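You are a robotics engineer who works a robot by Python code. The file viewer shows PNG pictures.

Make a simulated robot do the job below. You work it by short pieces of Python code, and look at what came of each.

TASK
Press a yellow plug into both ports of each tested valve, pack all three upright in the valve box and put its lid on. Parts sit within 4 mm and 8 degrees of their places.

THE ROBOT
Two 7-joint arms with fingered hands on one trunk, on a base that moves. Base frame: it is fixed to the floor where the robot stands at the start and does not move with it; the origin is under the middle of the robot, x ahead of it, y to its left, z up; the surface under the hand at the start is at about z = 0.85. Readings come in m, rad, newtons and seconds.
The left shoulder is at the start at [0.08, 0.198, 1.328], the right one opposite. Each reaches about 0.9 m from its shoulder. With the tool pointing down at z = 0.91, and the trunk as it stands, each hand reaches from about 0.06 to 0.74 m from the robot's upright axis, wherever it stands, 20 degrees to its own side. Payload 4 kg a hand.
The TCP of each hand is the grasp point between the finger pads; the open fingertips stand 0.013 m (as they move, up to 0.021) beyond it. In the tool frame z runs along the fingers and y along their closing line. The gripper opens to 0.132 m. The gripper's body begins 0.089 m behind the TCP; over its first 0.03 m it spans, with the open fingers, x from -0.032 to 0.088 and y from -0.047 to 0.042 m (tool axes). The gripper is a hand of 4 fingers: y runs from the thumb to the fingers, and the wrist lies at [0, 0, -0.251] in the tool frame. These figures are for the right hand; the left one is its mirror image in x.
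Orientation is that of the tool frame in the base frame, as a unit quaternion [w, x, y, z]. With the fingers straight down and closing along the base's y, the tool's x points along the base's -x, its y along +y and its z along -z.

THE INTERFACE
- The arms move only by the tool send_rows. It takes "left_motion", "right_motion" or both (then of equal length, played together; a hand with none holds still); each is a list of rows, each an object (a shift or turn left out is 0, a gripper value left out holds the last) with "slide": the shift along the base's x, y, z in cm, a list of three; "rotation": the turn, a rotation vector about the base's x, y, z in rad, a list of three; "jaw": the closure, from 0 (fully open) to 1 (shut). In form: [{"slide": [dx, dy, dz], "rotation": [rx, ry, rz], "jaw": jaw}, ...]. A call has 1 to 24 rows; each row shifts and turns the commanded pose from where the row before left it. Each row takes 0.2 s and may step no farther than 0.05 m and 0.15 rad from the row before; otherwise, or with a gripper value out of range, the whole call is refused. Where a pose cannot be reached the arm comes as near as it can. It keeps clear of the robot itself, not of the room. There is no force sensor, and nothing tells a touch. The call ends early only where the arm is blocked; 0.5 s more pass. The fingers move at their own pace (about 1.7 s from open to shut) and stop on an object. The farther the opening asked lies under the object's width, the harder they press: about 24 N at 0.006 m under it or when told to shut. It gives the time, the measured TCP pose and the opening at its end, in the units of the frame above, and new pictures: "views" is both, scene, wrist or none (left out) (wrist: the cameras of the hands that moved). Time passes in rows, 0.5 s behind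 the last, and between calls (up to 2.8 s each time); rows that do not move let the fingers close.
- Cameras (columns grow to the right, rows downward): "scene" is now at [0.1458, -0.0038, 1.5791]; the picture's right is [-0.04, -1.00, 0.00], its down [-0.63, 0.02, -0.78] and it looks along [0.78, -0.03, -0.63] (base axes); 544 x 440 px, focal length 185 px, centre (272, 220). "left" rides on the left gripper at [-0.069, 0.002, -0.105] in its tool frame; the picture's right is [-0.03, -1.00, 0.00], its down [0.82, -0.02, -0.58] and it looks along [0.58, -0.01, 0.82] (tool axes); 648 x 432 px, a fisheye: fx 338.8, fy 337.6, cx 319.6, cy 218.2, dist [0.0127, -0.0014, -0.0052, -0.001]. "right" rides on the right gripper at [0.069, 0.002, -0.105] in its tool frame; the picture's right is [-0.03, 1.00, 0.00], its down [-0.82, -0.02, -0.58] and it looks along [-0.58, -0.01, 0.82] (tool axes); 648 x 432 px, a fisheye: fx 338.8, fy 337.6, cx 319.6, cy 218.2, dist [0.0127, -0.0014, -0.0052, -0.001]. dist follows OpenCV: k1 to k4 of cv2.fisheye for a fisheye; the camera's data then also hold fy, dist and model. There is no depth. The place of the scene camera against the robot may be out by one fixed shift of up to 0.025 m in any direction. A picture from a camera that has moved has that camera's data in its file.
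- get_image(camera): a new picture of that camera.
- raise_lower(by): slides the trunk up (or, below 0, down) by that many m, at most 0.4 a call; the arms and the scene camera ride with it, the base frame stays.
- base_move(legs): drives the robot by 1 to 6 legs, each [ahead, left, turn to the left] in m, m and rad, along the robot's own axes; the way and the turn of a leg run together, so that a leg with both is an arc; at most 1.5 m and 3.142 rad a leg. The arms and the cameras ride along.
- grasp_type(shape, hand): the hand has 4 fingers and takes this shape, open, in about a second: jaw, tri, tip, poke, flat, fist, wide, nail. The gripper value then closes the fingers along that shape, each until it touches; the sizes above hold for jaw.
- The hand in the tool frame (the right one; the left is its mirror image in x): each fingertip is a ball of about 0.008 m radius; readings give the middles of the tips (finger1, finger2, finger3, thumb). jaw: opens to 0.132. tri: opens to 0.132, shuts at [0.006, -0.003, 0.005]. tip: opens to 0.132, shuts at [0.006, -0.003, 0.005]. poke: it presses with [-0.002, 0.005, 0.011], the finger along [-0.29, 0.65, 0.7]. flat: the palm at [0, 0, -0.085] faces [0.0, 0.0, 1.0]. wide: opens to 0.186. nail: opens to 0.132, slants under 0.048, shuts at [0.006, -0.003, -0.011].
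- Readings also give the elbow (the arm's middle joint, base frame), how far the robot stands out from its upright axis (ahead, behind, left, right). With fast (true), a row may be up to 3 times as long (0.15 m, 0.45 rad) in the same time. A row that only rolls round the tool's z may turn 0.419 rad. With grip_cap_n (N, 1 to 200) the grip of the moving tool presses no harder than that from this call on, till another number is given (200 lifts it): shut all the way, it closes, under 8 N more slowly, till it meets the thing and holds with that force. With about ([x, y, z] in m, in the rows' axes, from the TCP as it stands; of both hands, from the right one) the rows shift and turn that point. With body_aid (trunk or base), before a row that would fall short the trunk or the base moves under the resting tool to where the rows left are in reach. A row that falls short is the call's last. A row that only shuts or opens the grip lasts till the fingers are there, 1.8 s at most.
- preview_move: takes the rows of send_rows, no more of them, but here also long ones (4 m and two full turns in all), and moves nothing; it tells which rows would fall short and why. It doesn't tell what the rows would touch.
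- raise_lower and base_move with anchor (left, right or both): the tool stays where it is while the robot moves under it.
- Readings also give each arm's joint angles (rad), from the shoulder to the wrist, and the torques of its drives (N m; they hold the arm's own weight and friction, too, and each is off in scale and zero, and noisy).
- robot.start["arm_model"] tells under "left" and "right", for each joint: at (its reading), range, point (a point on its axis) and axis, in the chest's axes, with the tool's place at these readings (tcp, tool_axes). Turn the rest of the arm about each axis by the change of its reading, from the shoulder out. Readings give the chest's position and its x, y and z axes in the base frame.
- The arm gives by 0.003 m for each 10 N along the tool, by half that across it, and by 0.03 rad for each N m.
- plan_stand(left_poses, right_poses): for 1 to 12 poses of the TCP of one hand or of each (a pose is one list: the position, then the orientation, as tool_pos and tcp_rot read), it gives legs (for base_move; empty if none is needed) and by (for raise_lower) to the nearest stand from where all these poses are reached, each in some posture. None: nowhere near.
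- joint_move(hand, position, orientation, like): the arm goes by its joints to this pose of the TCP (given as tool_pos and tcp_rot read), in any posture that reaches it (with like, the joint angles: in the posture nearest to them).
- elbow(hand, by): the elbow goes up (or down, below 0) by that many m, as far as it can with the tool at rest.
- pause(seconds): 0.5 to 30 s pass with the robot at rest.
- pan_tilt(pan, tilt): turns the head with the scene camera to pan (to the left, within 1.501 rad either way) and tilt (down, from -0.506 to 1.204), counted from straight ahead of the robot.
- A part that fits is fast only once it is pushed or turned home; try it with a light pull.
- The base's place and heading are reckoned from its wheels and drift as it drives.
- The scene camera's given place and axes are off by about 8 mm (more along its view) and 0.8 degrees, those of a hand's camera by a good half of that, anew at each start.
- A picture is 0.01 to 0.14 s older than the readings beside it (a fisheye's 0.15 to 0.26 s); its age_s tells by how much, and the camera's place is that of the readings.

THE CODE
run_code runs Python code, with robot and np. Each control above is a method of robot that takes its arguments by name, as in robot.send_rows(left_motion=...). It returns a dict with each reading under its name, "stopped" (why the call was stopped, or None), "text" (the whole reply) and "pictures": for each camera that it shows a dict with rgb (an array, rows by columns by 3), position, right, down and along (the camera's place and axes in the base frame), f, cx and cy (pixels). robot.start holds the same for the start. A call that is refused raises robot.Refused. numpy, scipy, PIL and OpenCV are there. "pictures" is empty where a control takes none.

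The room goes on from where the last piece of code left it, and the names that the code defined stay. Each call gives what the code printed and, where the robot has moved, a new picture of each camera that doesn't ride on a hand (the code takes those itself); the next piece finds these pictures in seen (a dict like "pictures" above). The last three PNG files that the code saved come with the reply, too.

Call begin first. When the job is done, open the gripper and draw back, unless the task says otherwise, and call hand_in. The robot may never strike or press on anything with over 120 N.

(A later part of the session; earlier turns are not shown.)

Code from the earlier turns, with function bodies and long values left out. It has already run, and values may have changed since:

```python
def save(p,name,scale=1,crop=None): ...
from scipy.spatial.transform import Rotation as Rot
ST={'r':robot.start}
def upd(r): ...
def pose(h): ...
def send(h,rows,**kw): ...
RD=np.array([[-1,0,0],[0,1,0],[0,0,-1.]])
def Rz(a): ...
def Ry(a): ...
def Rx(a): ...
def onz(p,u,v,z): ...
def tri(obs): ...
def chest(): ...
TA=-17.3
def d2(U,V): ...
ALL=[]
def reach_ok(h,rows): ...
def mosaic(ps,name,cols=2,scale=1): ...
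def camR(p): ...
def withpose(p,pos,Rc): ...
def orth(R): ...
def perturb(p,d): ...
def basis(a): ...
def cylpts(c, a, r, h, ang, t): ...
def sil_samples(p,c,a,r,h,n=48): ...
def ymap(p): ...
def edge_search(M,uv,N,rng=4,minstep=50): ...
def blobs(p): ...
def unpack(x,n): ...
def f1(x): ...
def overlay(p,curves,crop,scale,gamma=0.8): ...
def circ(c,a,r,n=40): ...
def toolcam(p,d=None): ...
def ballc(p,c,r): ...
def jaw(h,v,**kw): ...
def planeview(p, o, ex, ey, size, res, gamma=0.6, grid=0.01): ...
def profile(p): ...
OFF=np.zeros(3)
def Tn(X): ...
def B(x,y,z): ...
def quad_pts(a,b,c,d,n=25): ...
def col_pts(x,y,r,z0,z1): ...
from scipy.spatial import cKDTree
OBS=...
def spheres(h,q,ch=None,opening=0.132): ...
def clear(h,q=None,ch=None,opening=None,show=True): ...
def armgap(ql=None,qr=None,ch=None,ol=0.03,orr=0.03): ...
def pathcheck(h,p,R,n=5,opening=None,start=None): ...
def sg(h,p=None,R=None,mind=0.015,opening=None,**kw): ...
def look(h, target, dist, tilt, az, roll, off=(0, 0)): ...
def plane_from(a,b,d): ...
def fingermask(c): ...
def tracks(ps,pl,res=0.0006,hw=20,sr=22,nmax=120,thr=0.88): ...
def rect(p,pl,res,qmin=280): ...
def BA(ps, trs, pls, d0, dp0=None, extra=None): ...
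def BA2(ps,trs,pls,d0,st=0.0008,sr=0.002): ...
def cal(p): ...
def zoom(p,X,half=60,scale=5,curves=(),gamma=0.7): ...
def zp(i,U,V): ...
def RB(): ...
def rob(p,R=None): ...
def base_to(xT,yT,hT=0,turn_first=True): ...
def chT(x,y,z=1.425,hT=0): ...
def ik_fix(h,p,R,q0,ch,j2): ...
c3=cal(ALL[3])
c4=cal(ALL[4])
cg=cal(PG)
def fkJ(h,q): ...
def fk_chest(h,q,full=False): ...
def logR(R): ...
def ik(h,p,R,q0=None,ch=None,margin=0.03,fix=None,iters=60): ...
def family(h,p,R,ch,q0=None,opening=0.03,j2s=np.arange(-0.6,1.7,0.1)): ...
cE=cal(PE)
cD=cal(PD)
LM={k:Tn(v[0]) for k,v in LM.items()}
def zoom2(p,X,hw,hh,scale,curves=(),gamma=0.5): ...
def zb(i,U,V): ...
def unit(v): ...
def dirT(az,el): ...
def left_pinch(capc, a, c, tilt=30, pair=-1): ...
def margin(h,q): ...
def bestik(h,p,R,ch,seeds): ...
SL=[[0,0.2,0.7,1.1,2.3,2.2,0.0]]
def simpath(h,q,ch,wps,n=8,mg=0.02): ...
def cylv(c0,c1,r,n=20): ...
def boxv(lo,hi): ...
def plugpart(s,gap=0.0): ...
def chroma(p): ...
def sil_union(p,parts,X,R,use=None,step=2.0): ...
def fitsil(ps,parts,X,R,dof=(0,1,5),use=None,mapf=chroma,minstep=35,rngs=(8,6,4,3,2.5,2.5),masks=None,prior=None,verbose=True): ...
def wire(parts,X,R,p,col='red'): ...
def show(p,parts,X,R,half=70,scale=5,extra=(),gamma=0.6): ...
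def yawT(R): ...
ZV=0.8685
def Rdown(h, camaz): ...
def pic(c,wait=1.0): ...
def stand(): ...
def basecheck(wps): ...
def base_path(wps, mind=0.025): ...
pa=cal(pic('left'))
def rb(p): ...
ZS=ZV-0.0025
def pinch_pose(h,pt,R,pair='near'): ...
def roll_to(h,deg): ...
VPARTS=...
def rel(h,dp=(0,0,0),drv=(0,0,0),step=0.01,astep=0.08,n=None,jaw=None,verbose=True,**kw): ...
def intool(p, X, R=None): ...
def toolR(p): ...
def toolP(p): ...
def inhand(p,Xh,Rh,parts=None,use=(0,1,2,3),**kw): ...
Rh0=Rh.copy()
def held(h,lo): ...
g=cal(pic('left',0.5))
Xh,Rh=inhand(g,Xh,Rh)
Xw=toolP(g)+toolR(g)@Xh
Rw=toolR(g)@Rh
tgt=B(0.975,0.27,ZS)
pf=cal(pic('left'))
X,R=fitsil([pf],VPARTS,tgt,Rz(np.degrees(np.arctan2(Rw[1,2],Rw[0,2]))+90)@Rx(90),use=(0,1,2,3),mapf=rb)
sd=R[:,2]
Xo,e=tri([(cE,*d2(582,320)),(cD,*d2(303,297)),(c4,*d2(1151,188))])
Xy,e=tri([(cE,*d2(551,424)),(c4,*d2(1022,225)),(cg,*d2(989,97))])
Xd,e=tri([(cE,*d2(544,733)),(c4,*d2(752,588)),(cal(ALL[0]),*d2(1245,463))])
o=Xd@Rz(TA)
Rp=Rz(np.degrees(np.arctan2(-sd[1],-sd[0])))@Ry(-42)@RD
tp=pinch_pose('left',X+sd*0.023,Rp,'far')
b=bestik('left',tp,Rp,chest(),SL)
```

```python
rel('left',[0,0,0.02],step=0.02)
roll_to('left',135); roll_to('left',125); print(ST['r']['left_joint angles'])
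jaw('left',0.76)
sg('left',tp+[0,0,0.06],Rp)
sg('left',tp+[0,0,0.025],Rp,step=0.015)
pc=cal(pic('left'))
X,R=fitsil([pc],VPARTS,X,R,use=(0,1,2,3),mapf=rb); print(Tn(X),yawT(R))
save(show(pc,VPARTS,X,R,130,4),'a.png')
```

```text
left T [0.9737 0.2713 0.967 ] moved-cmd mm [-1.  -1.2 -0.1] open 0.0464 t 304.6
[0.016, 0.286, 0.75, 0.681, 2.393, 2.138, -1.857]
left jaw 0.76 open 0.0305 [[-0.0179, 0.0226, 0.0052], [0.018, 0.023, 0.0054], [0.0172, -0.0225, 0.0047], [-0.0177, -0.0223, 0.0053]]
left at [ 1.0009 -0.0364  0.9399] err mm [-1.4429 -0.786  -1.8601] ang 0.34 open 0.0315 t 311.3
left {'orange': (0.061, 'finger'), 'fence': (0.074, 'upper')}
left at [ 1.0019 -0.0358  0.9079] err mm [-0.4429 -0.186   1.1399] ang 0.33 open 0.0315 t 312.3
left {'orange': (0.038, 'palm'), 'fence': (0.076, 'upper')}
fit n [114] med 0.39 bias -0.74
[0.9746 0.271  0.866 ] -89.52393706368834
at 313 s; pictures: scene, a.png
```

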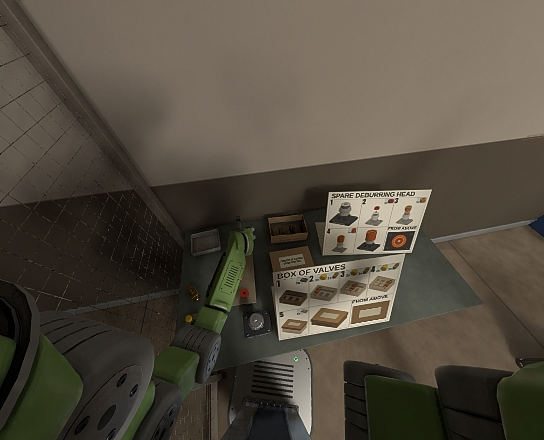

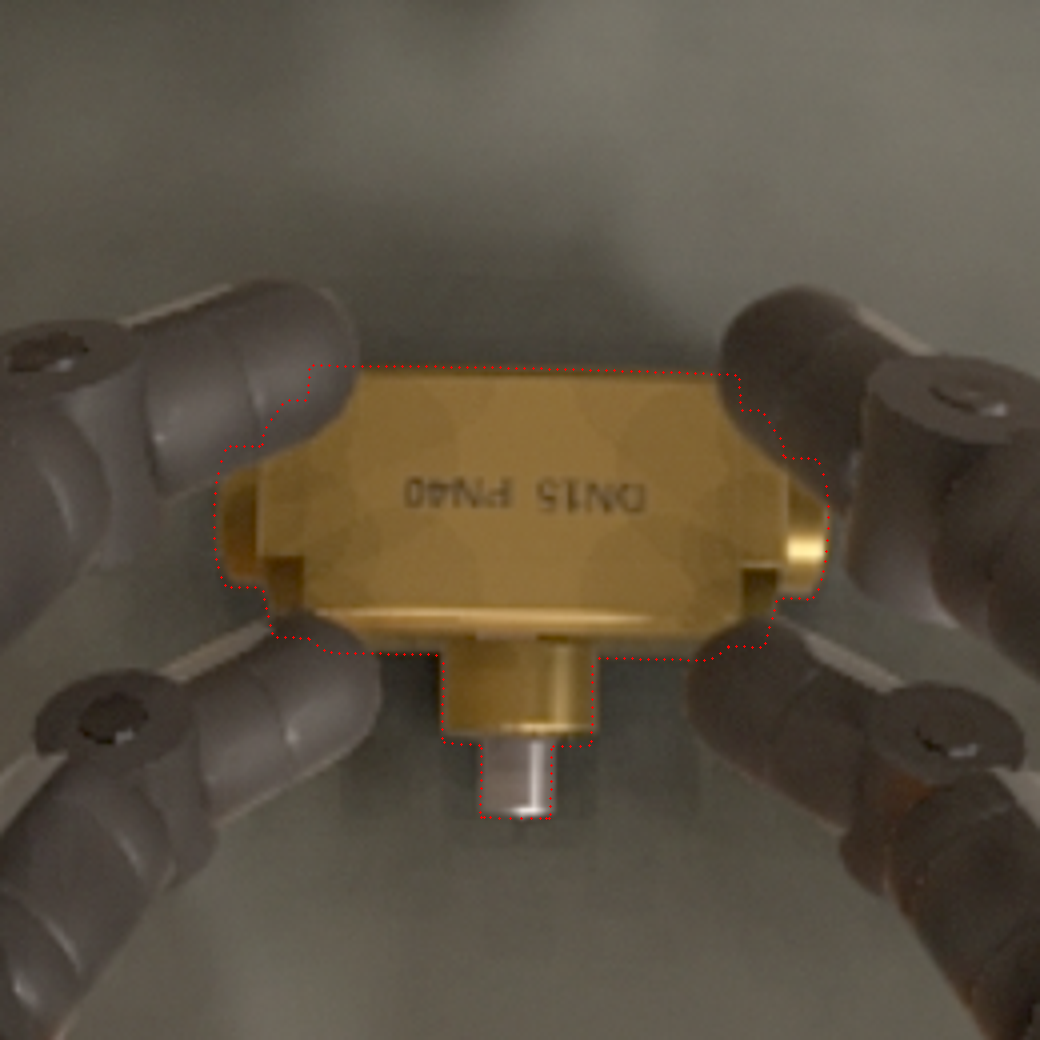

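```python
FAR={'left':np.array([0.018,0,0.005]),'right':np.array([-0.018,0,0.005])}
d=toolR(pc)@(intool(pc,X+R[:,2]*0.024)-FAR['left']); print(d)
rel('left',[d[0],d[1],0]); rel('left',[0,0,d[2]],step=0.008)
g0=cal(pic('left',0.5))
X,R=fitsil([g0],VPARTS,X,R,use=(0,1,2,3),mapf=rb,rngs=(5,4,3,2.5)); print(Tn(X),yawT(R),intool(g0,X+R[:,2]*0.024)-FAR['left'])
jaw('left',1.0); gs=[g0]
for k in range(2):
    g=cal(pic('left',1.0)); print(g['r']['t'],g['r']['left_opening'],g['r']['left_fingertips'])
gs.append(g)
mosaic([q['rgb'][80:320,190:450] for q in gs],'a.png',scale=2.6)
```

```text
[-0.0014  0.0012 -0.025 ]
left T [0.9595 0.2702 0.9073] moved-cmd mm [ 0.1 -0.5 -0.2] open 0.0315 t 313.7
left T [0.9608 0.2707 0.8836] moved-cmd mm [1.4 0.1 1.3] open 0.0315 t 314.9
fit n [105] med 0.24 bias -1.0
[0.9763 0.2709 0.866 ] -89.9973342534651 [0.0008 0.0004 0.0018]
left jaw 1.0 open 0.0048 [[-0.0181, 0.0043, 0.0037], [0.018, 0.0132, 0.0052], [0.0176, -0.0139, 0.0036], [-0.0187, -0.0048, 0.0044]]
318.2 0.0047 [[-0.0181, 0.0043, 0.0037], [0.018, 0.0132, 0.0052], [0.0176, -0.0139, 0.0036], [-0.0187, -0.0048, 0.0044]]
319.2 0.0047 [[-0.0181, 0.0043, 0.0037], [0.018, 0.0132, 0.0052], [0.0176, -0.0139, 0.0036], [-0.0187, -0.0048, 0.0044]]
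at 319 s; pictures: scene, a.png
```

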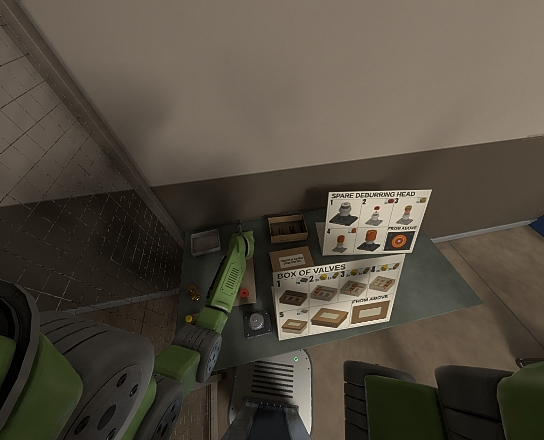

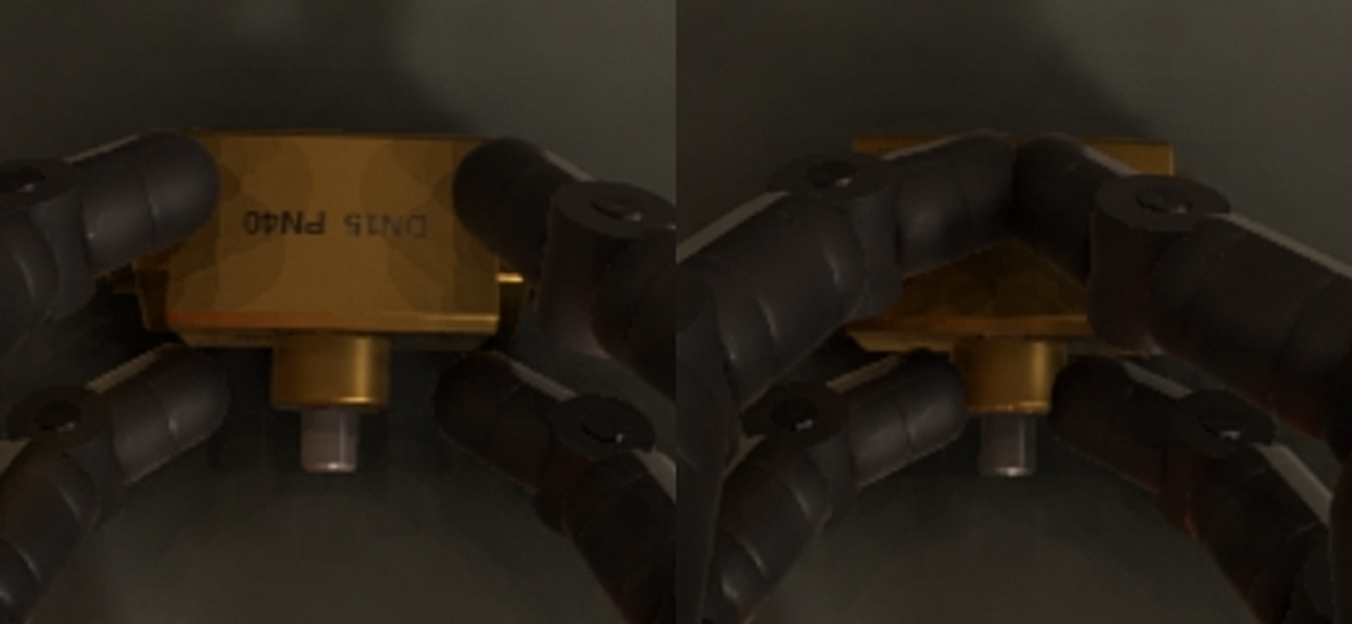

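```python
sd=R[:,2]; axr=unit(np.cross(sd,[0,0,1.])); edge=X-sd*0.0155; edge[2]=X[2]-0.013
def arc(h,piv,axr,deg,n,turn=True,tp=None,pt=None):
    tp=np.array(tp); rows=[]; Rr=Rot.from_rotvec(axr*np.radians(deg)/n).as_matrix(); ref=tp if turn else np.array(pt)
    for i in range(n):
        nw=piv+Rr@(ref-piv); rows.append({'slide':[float(x) for x in (nw-ref)*100],'rotation':[float(x) for x in (axr*np.radians(deg)/n if turn else np.zeros(3))]}); ref=nw
    return rows
rows=arc('left',edge,axr,56,14,tp=toolP(g))
if reach_ok('left',rows):
    send('left',rows[:7]); g1=cal(pic('left',0.5)); print(g1['r']['left_fingertips'])
    send('left',rows[7:]); g2=cal(pic('left',0.5)); print(g2['r']['left_fingertips'],ST['r']['left_joint angles'])
    mosaic([q['rgb'][80:320,190:450] for q in (g1,g2)],'a.png',scale=2.6)
```

```text
left hand would fall short: row 14 (row 14: the arm is stretched; short by 0.003 m and 0.07 rad; the last pose is in reach with the trunk moved by -0.05 m; with body_aid the robot looks for a place from which the rows are in reach)
at 319 s; pictures: scene
```

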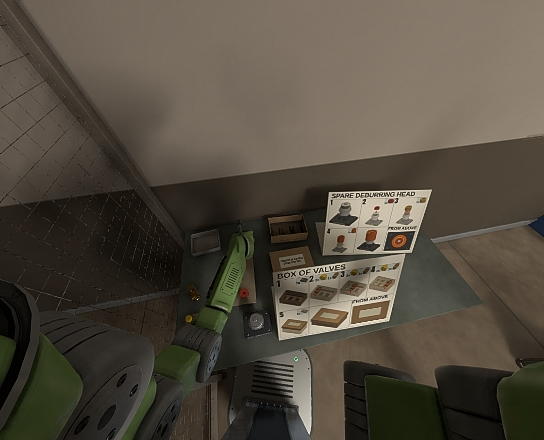

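```python
def move_pt(h,ptool,dp,drv,n,tR=None,**kw):
    # shift a tool-fixed point by dp while turning about it
    tR=pose(h)[1] if tR is None else tR; off=tR@np.array(ptool); Rr=Rot.from_rotvec(np.array(drv)/n).as_matrix(); rows=[]
    for i in range(n):
        o2=Rr@off; rows.append({'slide':[float(x) for x in (np.array(dp)/n-(o2-off))*100],'rotation':[float(x) for x in np.array(drv)/n]}); off=o2
    if not reach_ok(h,rows): print('NOT MOVED'); return None
    return send(h,rows,**kw)
move_pt('left',FAR['left'],[0,0,0.018],axr*np.radians(25),8); g1=cal(pic('left',0.5)); print(g1['r']['left_fingertips'])
move_pt('left',FAR['left'],sd*0.004+[0,0,0.015],axr*np.radians(12),6); g2=cal(pic('left',0.5)); print(g2['r']['left_fingertips'],ST['r']['left_joint angles']); clear('left')
mosaic([q['rgb'][80:320,190:450] for q in (g1,g2)],'a.png',scale=2.6)
```

```text
[[-0.0181, 0.0043, 0.0037], [0.018, 0.0132, 0.0052], [0.0176, -0.0139, 0.0036], [-0.0187, -0.0048, 0.0044]]
[[-0.0181, 0.0043, 0.0037], [0.018, 0.0132, 0.0052], [0.0176, -0.0139, 0.0036], [-0.0187, -0.0048, 0.0044]] [-0.002, 0.169, 0.681, 0.782, 2.512, 1.88, -1.871]
left {'orange': (0.067, 'finger'), 'wall': (0.043, 'cam')}
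at 324 s; pictures: scene, a.png
```

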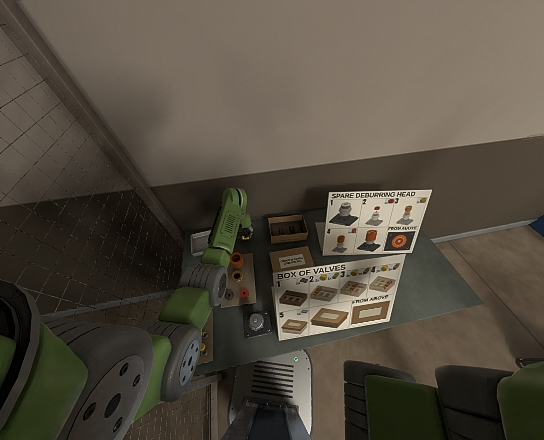

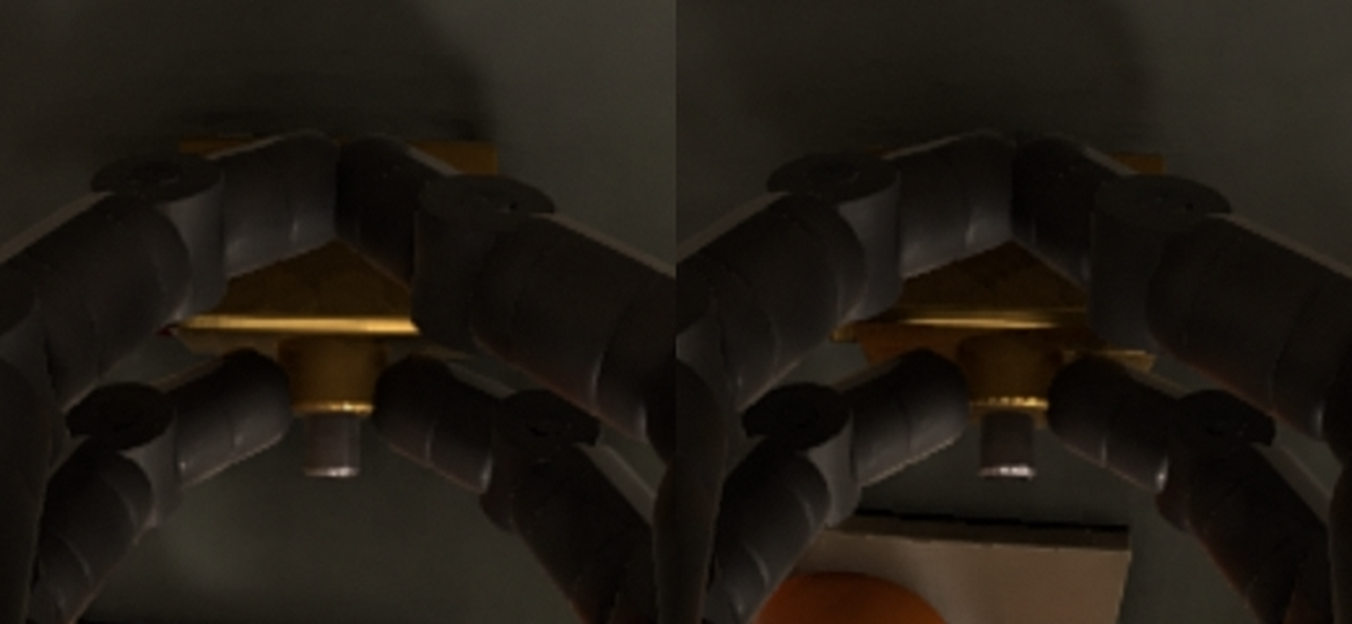

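```python
Xh0,Rh0=intool(g0,X,R)
rel('left',[0,0,0.025])
g=cal(pic('left',0.5)); tc=toolcam(g)
ims=[]
for a in (0,6,12):
    Rr=Rot.from_rotvec(toolR(g).T@axr*np.radians(a)).as_matrix()
    ims.append(show(tc,VPARTS,FAR['left']+Rr@(Xh0-FAR['left']),Rr@Rh0,100,2.5,gamma=0.45))
mosaic(ims,'a.png',cols=3)
```

```text
left T [0.9657 0.2717 0.9308] moved-cmd mm [ 1.5 -0.4 -1.9] open 0.0047 t 324.9
at 326 s; pictures: scene, a.png
```

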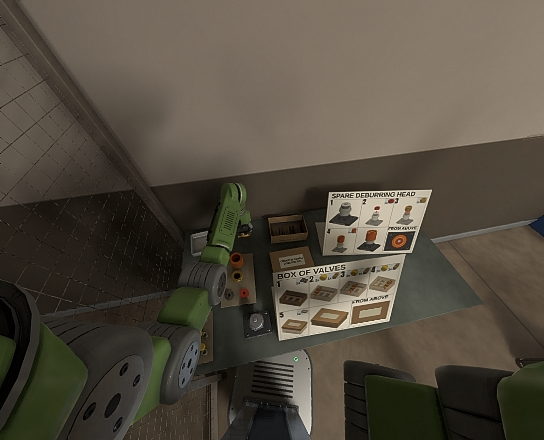

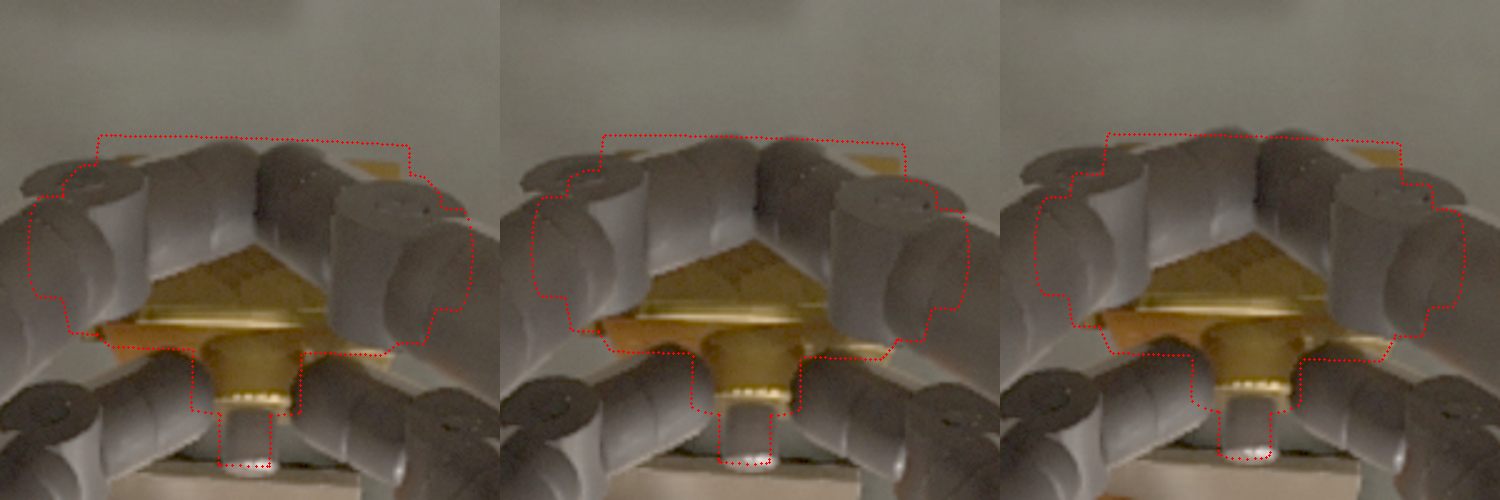

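```python
Rr=Rot.from_rotvec(toolR(g).T@axr*np.radians(12)).as_matrix(); Xh=FAR['left']+Rr@(Xh0-FAR['left']); Rh=Rr@Rh0
z=pose('left')[1][:,2]
move_pt('left',FAR['left'],[0,0,0],-z*np.pi,24)
R0=pose('left')[1]; Rt=Rz(TA)@Ry(-35)@RD@Rz(180); pt=pose('left')[0]+R0@FAR['left']
tgt=B(0.985,0.245,0.925); print(pathcheck('left',tgt-Rt@FAR['left'],Rt,opening=0.02)[0])
move_pt('left',FAR['left'],tgt-pt,logR(Rt@R0.T),12)
g=cal(pic('left',0.5)); tc=toolcam(g); print(g['r']['left_fingertips'],(toolR(g)@Rh)[:,2]@Rz(TA))
ims=[]
for a in (-6,0,6):
    Rr=Rot.from_rotvec(Rh[:,0]*np.radians(a)).as_matrix()
    ims.append(show(tc,VPARTS,FAR['left']+Rr@(Xh-FAR['left']),Rr@Rh,100,2.5,gamma=0.45))
mosaic(ims,'a.png',cols=3)
```

```text
{'sheet1': (0.099, 'fore'), 'sheet2': (0.289, 'wrist'), 'head': (0.11, 'elbow'), 'orange': (0.047, 'finger'), 'ring': (0.089, 'cam'), 'fence': (0.092, 'upper'), 'wall': (0.095, 'finger'), 'table': (0.094, 'cam')}
[[-0.0181, 0.0043, 0.0037], [0.0182, 0.0137, 0.003], [0.0176, -0.0139, 0.0036], [-0.0187, -0.0048, 0.0044]] [ 0.0141 -0.0174  0.9997]
at 334 s; pictures: scene, a.png
```

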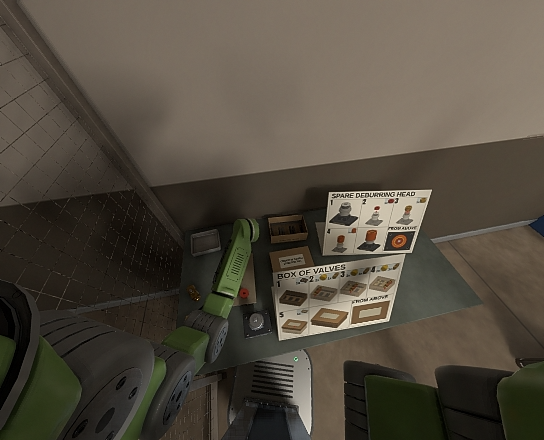

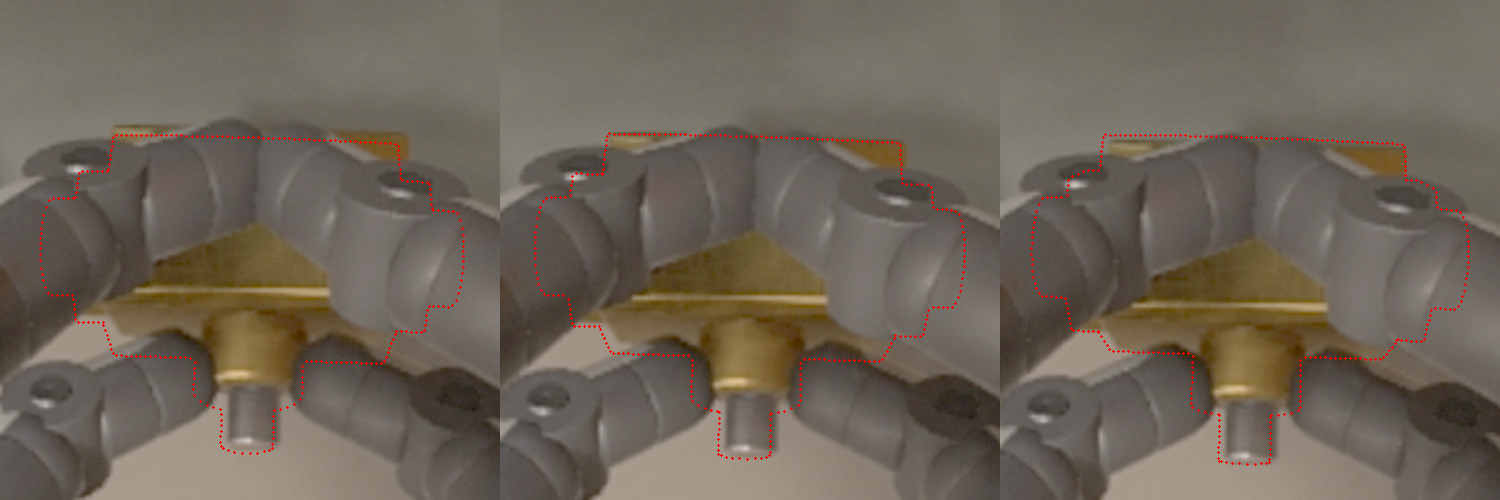

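```python
Xw=toolP(g)+toolR(g)@Xh; print(Tn(Xw))
rel('left',[0,0,ZV-Xw[2]-0.0005],step=0.006)
jaw('left',0.72)
rel('left',Rz(TA)@[-0.01,0,0.06],step=0.015)
Xw[2]=ZV
jaw('left',0.6)
sg('left',Xw+[0,0,0.075],Rdown('left',90))
pf=cal(pic('left'))
X,R=fitsil([pf],VPARTS,Xw,Rz(TA+90),use=(0,1,2,3),mapf=rb); print(Tn(X),yawT(R))
save(show(pf,VPARTS,X,R,130,3),'b.png')
```

```text
[0.9849 0.245  0.9005]
left T [0.9667 0.2444 0.8867] moved-cmd mm [1.2 0.6 0.5] open 0.0046 t 335.8
left jaw 0.72 open 0.0372 [[-0.0177, 0.0272, 0.0052], [0.0182, 0.0273, 0.0047], [0.0183, -0.0277, 0.0052], [-0.0177, -0.026, 0.0051]]
left T [0.9563 0.2446 0.9498] moved-cmd mm [-0.9  1.2  1.4] open 0.0369 t 339.2
left jaw 0.6 open 0.0523 [[-0.018, 0.0341, 0.0048], [0.0187, 0.0344, 0.0051], [0.0184, -0.0339, 0.0053], [-0.0184, -0.0345, 0.0056]]
left at [ 1.0187 -0.067   0.9421] err mm [ 1.5191 -0.5248 -1.4   ] ang 0.39 open 0.0524 t 343.2
left {'wall': (0.046, 'wrist')}
fit n [175] med 0.41 bias 0.79
[0.9853 0.2475 0.8685] 88.89157874473007
at 344 s; pictures: scene, b.png
```

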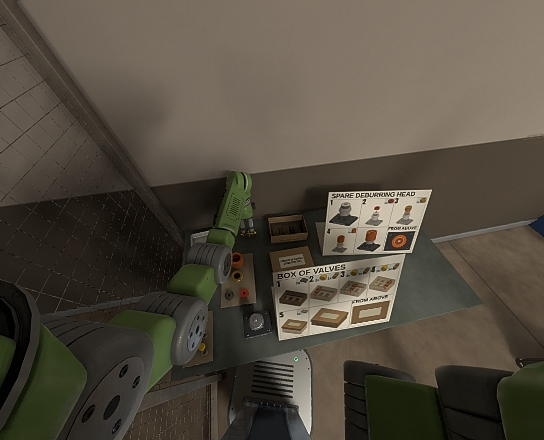

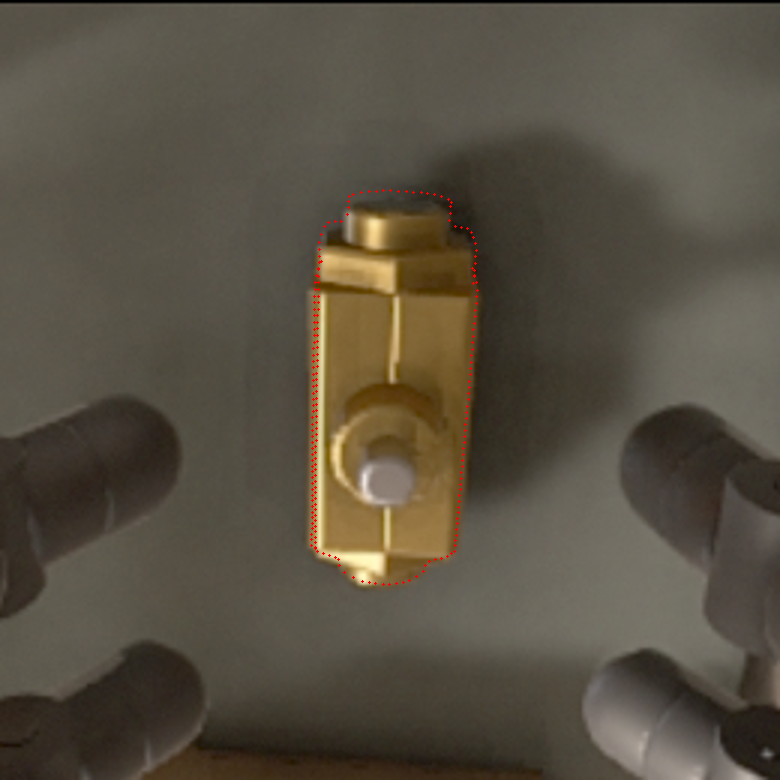

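```python
def body_grip(h,p,X,R,dz=0.0):
    cam=R[:,0] if (toolR(p)[:,0]*(-1 if h=='left' else 1))@R[:,0]>0 else -R[:,0]
    Rt=Rdown(h,np.degrees(np.arctan2(cam[1],cam[0]))-TA)
    d=toolR(p)@(intool(p,X+[0,0,dz])-[0,0,0.005]); drv=logR(Rt@toolR(p).T); print('d',d,np.degrees(drv))
    rel(h,[d[0],d[1],0],drv); rel(h,[0,0,d[2]],step=0.012)
    g0=cal(pic(h,0.5)); X,R=fitsil([g0],VPARTS,X,R,use=(0,1,2,3),mapf=rb,rngs=(6,4,3,2.5)); print('off',(intool(g0,X)-[0,0,0.005])*1000)
    return g0,X,R
g0,X,R=body_grip('left',pf,X,R)
jaw('left',1.0)
rel('left',[0,0,0.02],step=0.008); g=cal(pic('left',0.5)); Xh,Rh=inhand(g,*intool(g0,X,R)); print(Xh*1000,g['r']['left_fingertips'])
for pT,ca in [((0.94,0.33,0.945),60),((0.90,0.40,0.955),20),((0.82,0.42,0.955),0)]:
    if not held('left',0.02): break
    sg('left',B(*pT),Rdown('left',ca),step=0.02,astep=0.08)
g=cal(pic('left',0.5)); save(g,'a.png',1.5)
```

```text
d [-0.0011  0.0016 -0.0677] [-0.032   0.1447 -1.6235]
left T [0.9848 0.2466 0.9424] moved-cmd mm [-0.1  0.4  0.3] open 0.0524 t 344.7
left T [0.985  0.2451 0.8725] moved-cmd mm [-0.2 -1.5 -2.2] open 0.0524 t 346.4
fit n [164] med 0.35 bias -0.22
off [-2.1582 -0.179  -1.4029]
left jaw 1.0 open 0.0242 [[-0.0186, 0.0191, 0.0038], [0.017, 0.019, 0.0049], [0.0182, -0.0188, 0.0038], [-0.0177, -0.0183, 0.0045]]
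left T [0.9844 0.2443 0.8948] moved-cmd mm [-1.1 -1.1  2.8] open 0.0242 t 350.3
[-1.1889  0.2391  3.5852] [[-0.0179, 0.0188, 0.0055], [0.0176, 0.0187, 0.0037], [0.0182, -0.0188, 0.0038], [-0.0177, -0.0183, 0.0045]]
left at [0.9999 0.0301 0.9443] err mm [ 0.3468  2.0741 -0.7   ] ang 0.36 open 0.0242 t 353.2
left {'orange': (0.049, 'finger')}
left at [0.9798 0.1081 0.9546] err mm [-2.379   1.3459 -0.4   ] ang 0.59 open 0.0242 t 355.4
left {'orange': (0.061, 'finger')}
left at [0.9136 0.1479 0.9542] err mm [ 1.8544 -1.7393 -0.8   ] ang 0.3 open 0.0242 t 357.0
left {'orange': (0.071, 'finger')}
at 357 s; pictures: scene, a.png
```

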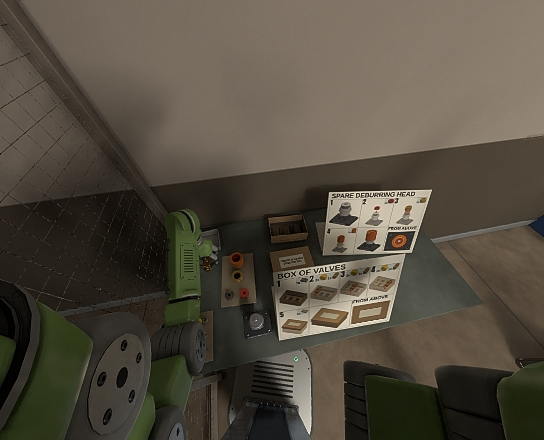

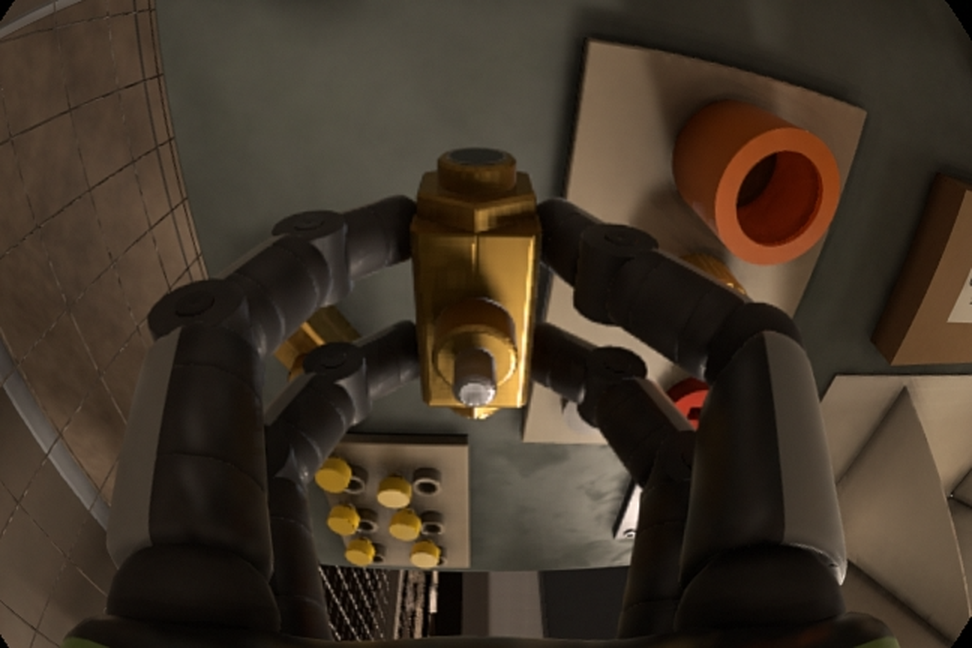

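```python
s=stand(); base_path([(0.13,0.205,s[2])])
print(held('left',0.02),Tn(pose('left')[0]))
r=upd(robot.base_move(legs=[[0,0,float(np.radians(8-stand()[2]))]],anchor='left')); print(stand(),Tn(pose('left')[0]),held('left',0.02)); clear('left')
g=cal(pic('left',0.5)); save(g,'a.png',2)
```

```text
{('left', 'head'): (0.068, 'finger')}
stand [  0.133   0.205 -17.192] t 359.7
True [0.6088 0.378  0.9557]
(np.float64(0.13205513948394418), np.float64(0.20369782108578915), np.float64(8.18997105741991)) [0.6114 0.3768 0.9544] True
left {'head': (0.065, 'finger')}
at 364 s; pictures: scene, a.png
```

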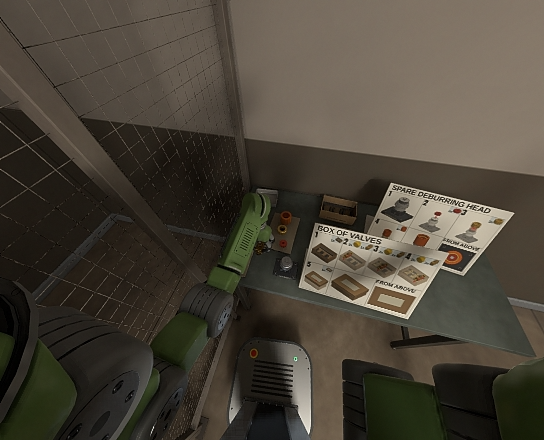

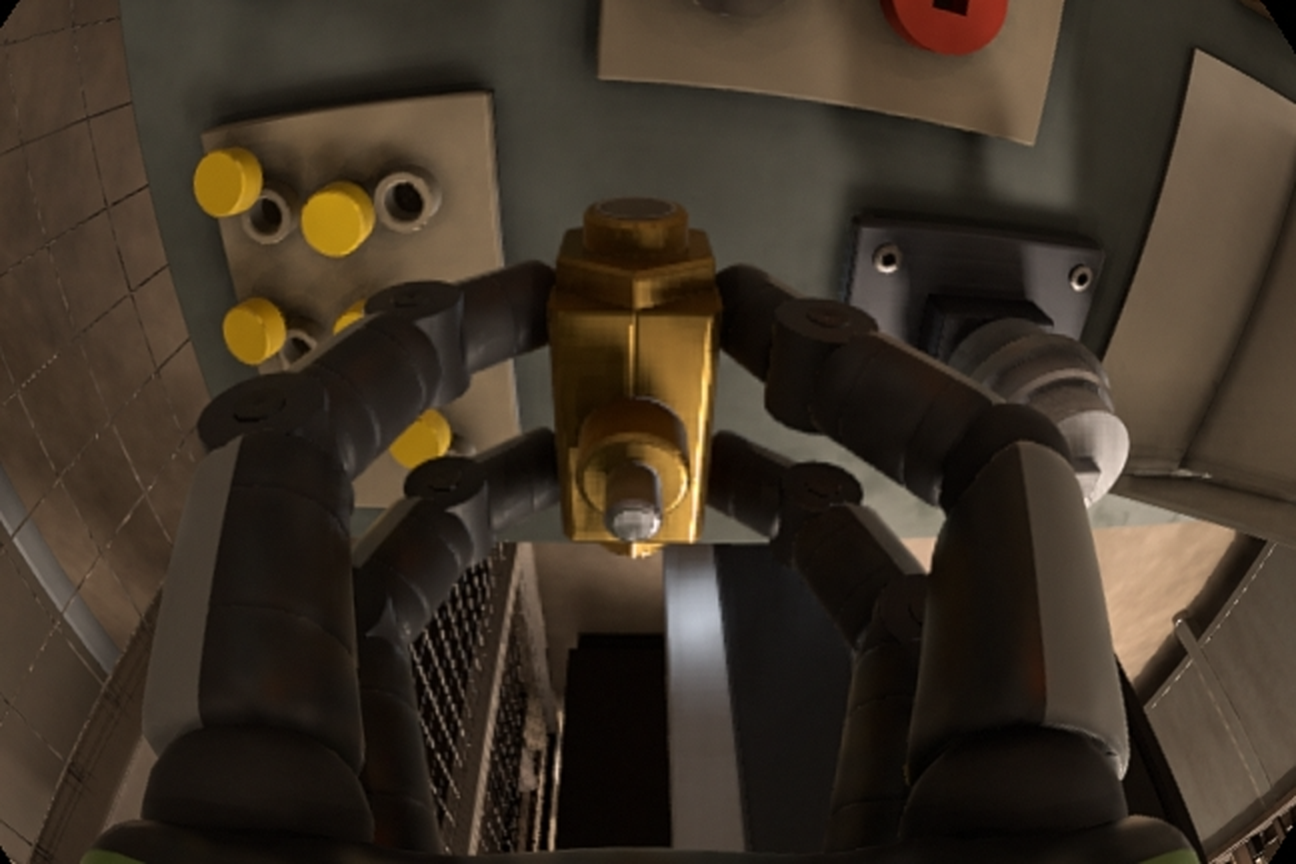

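```python
c0=cal(ALL[0]); c6=cal(ALL[7])
def T0(o): 
    X,e=tri(o); return X@Rz(-17.3)
LM['pbBR']=T0([(cg,*d2(727,234)),(c0,*d2(818,178)),(c3,*d2(648,90)),(c4,*d2(694,111)),(c6,*d2(579,381))])
LM['pbFR']=T0([(cg,*d2(642,551)),(c0,*d2(724,569)),(c3,*d2(554,445)),(c4,*d2(371,319)),(c6,*d2(505,100))])
LM['pbFL']=T0([(cg,*d2(447,500)),(c0,*d2(467,501)),(c3,*d2(349,396)),(c4,*d2(231,140)),(c6,*d2(823,77))])
LM['boardFL']=T0([(c3,*d2(730,105)),(c4,*d2(737,171)),(cg,*d2(794,248)),(c0,*d2(889,202)),(c6,*d2(517,390))])
LM['boardFR']=T0([(c3,*d2(1016,236)),(c4,*d2(842,423)),(c0,*d2(1145,320))])
LM['baseBL']=T0([(c3,*d2(1145,195)),(cg,*d2(1131,304)),(c0,*d2(1229,280))])
LM['screwBL']=T0([(c3,*d2(897,294)),(c4,*d2(729,403)),(cg,*d2(938,403))])
LM['screwFL']=T0([(c3,*d2(849,414)),(c4,*d2(623,465)),(cg,*d2(907,514))])
for k,v in LM.items(): print(k,v)
def reloc(p,pts,apply=True):
    global TA
    A=np.array([onz(p,*d2(*uv),LM[k][2])[:2] for k,uv in pts.items()]);Bm=np.array([LM[k][:2] for k in pts])
    a=A-A.mean(0);b=Bm-Bm.mean(0); th=np.degrees(np.arctan2((b[:,0]*a[:,1]-b[:,1]*a[:,0]).sum(),(a*b).sum()))
    off=A.mean(0)@Rz(th)[:2,:2]-Bm.mean(0); res=A@Rz(th)[:2,:2]-off-Bm
    print('TA',round(th,2),'shift at landmarks mm',(Tn(np.r_[A.mean(0),0])[:2]-Bm.mean(0))*1000,'res',np.abs(res).max().round(4))
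    if apply: TA=th; OFF[:2]=off
reloc(g,dict(pbBR=(490,93),boardFL=(599,79),boardFR=(1033,144),baseBL=(1196,49),screwBL=(887,259)))
print(stand())
```

```text
red [0.7014 0.2887 0.8755]
gray [0.7037 0.3484 0.8769]
baseBL [0.7151 0.172  0.8494]
boardFL [0.6681 0.3827 0.8573]
boardBR [0.8772 0.2335 0.8597]
pbBR [0.6646 0.4146 0.8581]
pbFR [0.5063 0.4115 0.857 ]
pbFL [0.5038 0.5102 0.8567]
boardFR [0.6631 0.2414 0.8557]
screwBL [0.6177 0.2897 0.8603]
screwFL [0.5598 0.2893 0.8618]
TA -17.44 shift at landmarks mm [-7.2814  5.9993] res 0.0013
(np.float64(0.13958988257439875), np.float64(0.19640457064424516), np.float64(8.330847883950408))
at 364 s; pictures: none, as the robot has not moved
```

```python
Z0=(0.575,0.362)
def put_down(h,xy,camaz,Xh,zv=None,open_to=0.68):
    zv=ZV if zv is None else zv
    Rt=Rdown(h,camaz); 
    sg(h,B(xy[0],xy[1],zv+0.035)-Rt@Xh,Rt,step=0.02,astep=0.08,mind=0.01)
    g=cal(pic(h,0.5)); Xw=toolP(g)+toolR(g)@Xh
    rel(h,[0,0,zv-Xw[2]-0.0003],step=0.008)
    jaw(h,open_to); rel(h,[0,0,0.075],step=0.015)
    return Xw*[1,1,0]+[0,0,zv]
Xv=put_down('left',Z0,0,Xh,zv=0.8678)
pf=cal(pic('left')); X,R=fitsil([pf],VPARTS,Xv,Rz(TA),use=(0,1,2,3),mapf=rb); print(Tn(X),yawT(R)); Xv,Rv=X,R
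sg('left',B(0.58,0.47,1.03),Rz(TA+10)@Ry(-15)@RD@Rz(-90))
print(ST['r']['left_joint angles'])
ch=chest()
Rp=Rdown('right',0); b=bestik('right',B(0.575,0.362,0.875),Rp,ch,[[-0.6,0.3,0.6,0.9,2.3,2.2,-2.0]]); print(b); clear('right',b[0],opening=0.045); print(armgap(qr=b[0],ol=0.04,orr=0.045))
for pT,R in [((0.45,0.50,1.10),Rz(TA+10)@Ry(-10)@RD@Rz(-180)),((0.62,0.50,1.2),Rz(TA+10)@Ry(-50)@RD@Rz(-90)),((0.68,0.50,1.3),Rz(TA+10)@Ry(-60)@RD@Rz(-180))]:
    w,q,e=pathcheck('left',B(*pT),R); print(q,e,w['fence'],armgap(q,b[0],ol=0.02,orr=0.045))
```

```text
left at [0.6541 0.1747 0.9055] err mm [-0.3195 -0.6089 -0.8852] ang 0.13 open 0.0242 t 365.5
left {'head': (0.031, 'finger')}
left T [0.5741 0.3615 0.8725] moved-cmd mm [0.1 0.2 1.8] open 0.0242 t 367.5
left jaw 0.68 open 0.0428 [[-0.0173, 0.0291, 0.0047], [0.0171, 0.0284, 0.005], [0.0178, -0.0287, 0.0054], [-0.0181, -0.0288, 0.0048]]
left T [0.5746 0.3614 0.9469] moved-cmd mm [ 2.4 -0.3  1.5] open 0.0432 t 370.0
fit n [206] med 0.57 bias 1.06
[0.5759 0.3614 0.8678] 0.34364869532131337
left at [0.6918 0.2776 1.0325] err mm [-0.9655  0.883   2.5   ] ang 0.27 open 0.0432 t 374.3
left {'fence': (0.032, 'cam')}
[0.017, -0.414, 0.962, 1.569, 2.257, 2.358, -0.869]
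(array([-0.6664,  0.2627,  0.3772,  0.9751,  2.4923,  1.9761, -1.406 ]), 0.3)
right {'head': (0.027, 'finger')}
(-0.002, 'palm', 'wrist')
[ 0.2348 -0.9271  1.3898  1.7665  1.8932  2.8547  0.096 ] 4.294714554514705e-08 (0.016, 'finger') (0.075, 'finger', 'wrist')
[ 0.1043 -0.429   0.9037  2.0251  2.5422  1.9952 -0.7047] 1.996949630539892e-06 (0.012, 'cam') (0.058, 'finger', 'wrist')
[ 0.0584 -0.0293  0.7699  2.0128  2.4455  2.1118  0.8359] 1.1152028519704207e-06 (0.018, 'wrist') (0.116, 'elbow', 'wrist')
at 374 s; pictures: scene
```

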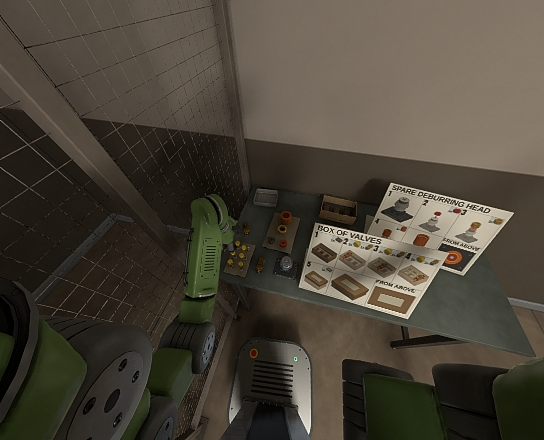

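```python
def park_left():
    sg('left',B(0.60,0.45,1.12),Rz(TA+5)@Ry(-35)@RD@Rz(-170))
    sg('left',B(0.68,0.46,1.30),Rz(TA+5)@Ry(-60)@RD@Rz(-180))
park_left(); print(ST['r']['left_joint angles'],ST['r']['chest position'])
print(Tn(pose('right')[0]),ST['r']['right_joint angles'])
sg('right',*rob([0.30,-0.60,1.20],Rz(-55)@Ry(-30)@RD@Rz(190)))
sg('right',B(0.55,-0.15,1.22),Rz(TA-10)@Ry(-35)@RD@Rz(200))
print(ST['r']['right_joint angles'])
```

```text
left at [0.7069 0.2506 1.1202] err mm [ 1.0484 -1.042   0.2   ] ang 0.46 open 0.0432 t 376.9
left {'fence': (0.077, 'wrist')}
left at [0.7854 0.2362 1.3012] err mm [ 0.2291 -1.0046  1.2   ] ang 0.2 open 0.0432 t 378.3
left {'fence': (0.073, 'wrist')}
[-0.012, -0.033, 0.763, 2.042, 2.445, 2.143, 0.812] [0.192, 0.1489, 1.4249]
[ 0.291  -0.4841  1.2494] [1.662, -0.286, 1.422, 1.337, 2.412, 2.217, -2.325]
right at [ 0.3906 -0.4924  1.2018] err mm [-1.2173 -0.1691  1.8   ] ang 0.32 open 0.132 t 380.9
right {}
right at [ 0.4787 -0.3063  1.2157] err mm [ 0.3827 -0.512  -4.3   ] ang 0.36 open 0.132 t 383.1
right {}
[0.862, -0.801, 1.456, 1.897, 2.379, 2.63, -2.635]
at 383 s; pictures: scene
```

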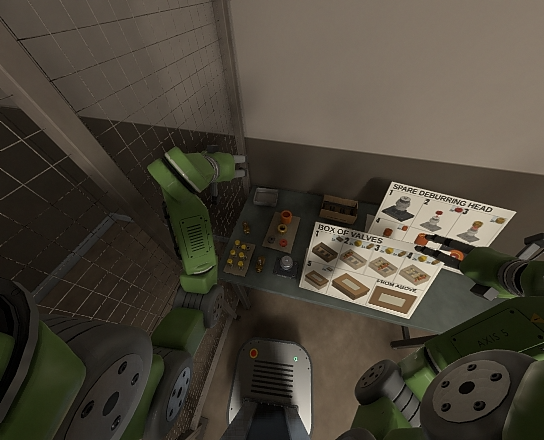

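```python
def sg2(h,p,R,ming=0.02,**kw):
    # also check the gap to the other arm along the way
    p0,R0=pose(h); q=np.array(ST['r'][h+'_joint angles']); rv=logR(R@R0.T); worst=(9,)
    for t in np.linspace(0,1,6)[1:]:
        q,e=ik(h,p0+(np.array(p)-p0)*t,Rot.from_rotvec(rv*t).as_matrix()@R0,q,margin=0.0)
        g=armgap(**{('ql' if h=='left' else 'qr'):q},ol=max(0.02,ST['r']['left_opening']),orr=max(0.02,ST['r']['right_opening'])); worst=min(worst,g)
    if worst[0]<ming: print('ARMS TOO CLOSE, not moved',worst); return None
    return sg(h,p,R,**kw)
jaw('right',0.62)
sg2('right',B(0.70,-0.12,1.25),Rz(TA-10)@Ry(-40)@RD@Rz(200))
sg2('right',B(0.70,0.08,1.25),Rz(TA+15)@Ry(-40)@RD@Rz(200))
sg2('right',B(0.62,0.26,1.18),Rz(TA+30)@Ry(-30)@RD@Rz(210))
sg2('right',B(0.575,0.34,1.02),Rz(TA)@Ry(-8)@RD@Rz(180))
print(ST['r']['right_joint angles'])
```

```text
right jaw 0.62 open 0.0493 [[0.0175, 0.0319, 0.0056], [-0.0177, 0.032, 0.0043], [-0.0184, -0.0314, 0.0049], [0.0185, -0.0338, 0.0049]]
right at [ 0.6303 -0.3215  1.2518] err mm [-0.113   0.6254  1.8   ] ang 0.28 open 0.0499 t 386.8
right {}
right at [ 0.6925 -0.1324  1.2479] err mm [ 2.1427 -1.08   -2.1   ] ang 0.39 open 0.0499 t 388.8
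right {}
right at [0.6654 0.0656 1.1819] err mm [-2.585   1.2175  1.9   ] ang 0.46 open 0.0499 t 390.6
right {'sheet1': (0.062, 'finger')}
right at [0.6484 0.155  1.0213] err mm [-0.6315  0.8079  1.3   ] ang 0.52 open 0.0499 t 392.0
right {'head': (0.074, 'finger')}
[-0.691, -0.047, 0.932, 1.108, 2.091, 2.447, -1.712]
at 392 s; pictures: scene
```

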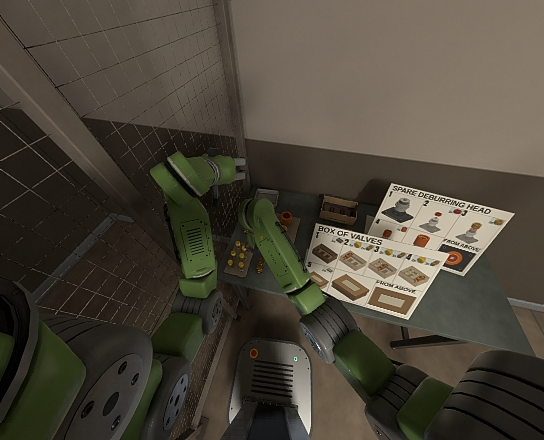

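```python
sg2('right',Xv+[0,0,0.065],Rdown('right',0))
pf=cal(pic('right')); X,R=fitsil([pf],VPARTS,Xv,Rv,use=(0,1,2,3),mapf=rb); print(Tn(X),yawT(R),(X-Xv)*1000)
X2,R2=fitsil([pf],VPARTS,X,R,dof=(0,1,2,5),use=(0,1,2,3),mapf=rb); print(Tn(X2))
jaw('right',0.68)
g0,X,R=body_grip('right',pf,X,R)
mosaic([show(pf,VPARTS,X,R,110,3),show(g0,VPARTS,X,R,110,3)],'a.png')
```

```text
right at [0.6553 0.1725 0.9319] err mm [-0.9922 -1.8181 -0.9   ] ang 0.48 open 0.0499 t 393.3
right {'head': (0.033, 'finger')}
fit n [158] med 0.34 bias 1.73
[0.5706 0.3622 0.8678] 0.6795110833796265 [-4.8059  2.4173  0.    ]
fit n [133] med 0.49 bias 1.38
[0.563  0.3611 0.8566]
right jaw 0.68 open 0.0403 [[0.0178, 0.028, 0.0049], [-0.0174, 0.0262, 0.0047], [-0.0181, -0.0272, 0.0051], [0.0179, -0.0279, 0.0052]]
d [-0.0029  0.0029 -0.0584] [-0.4209  0.1853  0.609 ]
right T [0.572  0.363  0.9314] moved-cmd mm [ 0.4  1.4 -0.3] open 0.0422 t 396.0
right T [0.5727 0.363  0.8724] moved-cmd mm [ 0.6 -0.2 -0.6] open 0.0422 t 397.5
fit n [170] med 0.36 bias -0.74
off [-4.1735  1.7971  0.5833]
at 398 s; pictures: scene, a.png
```

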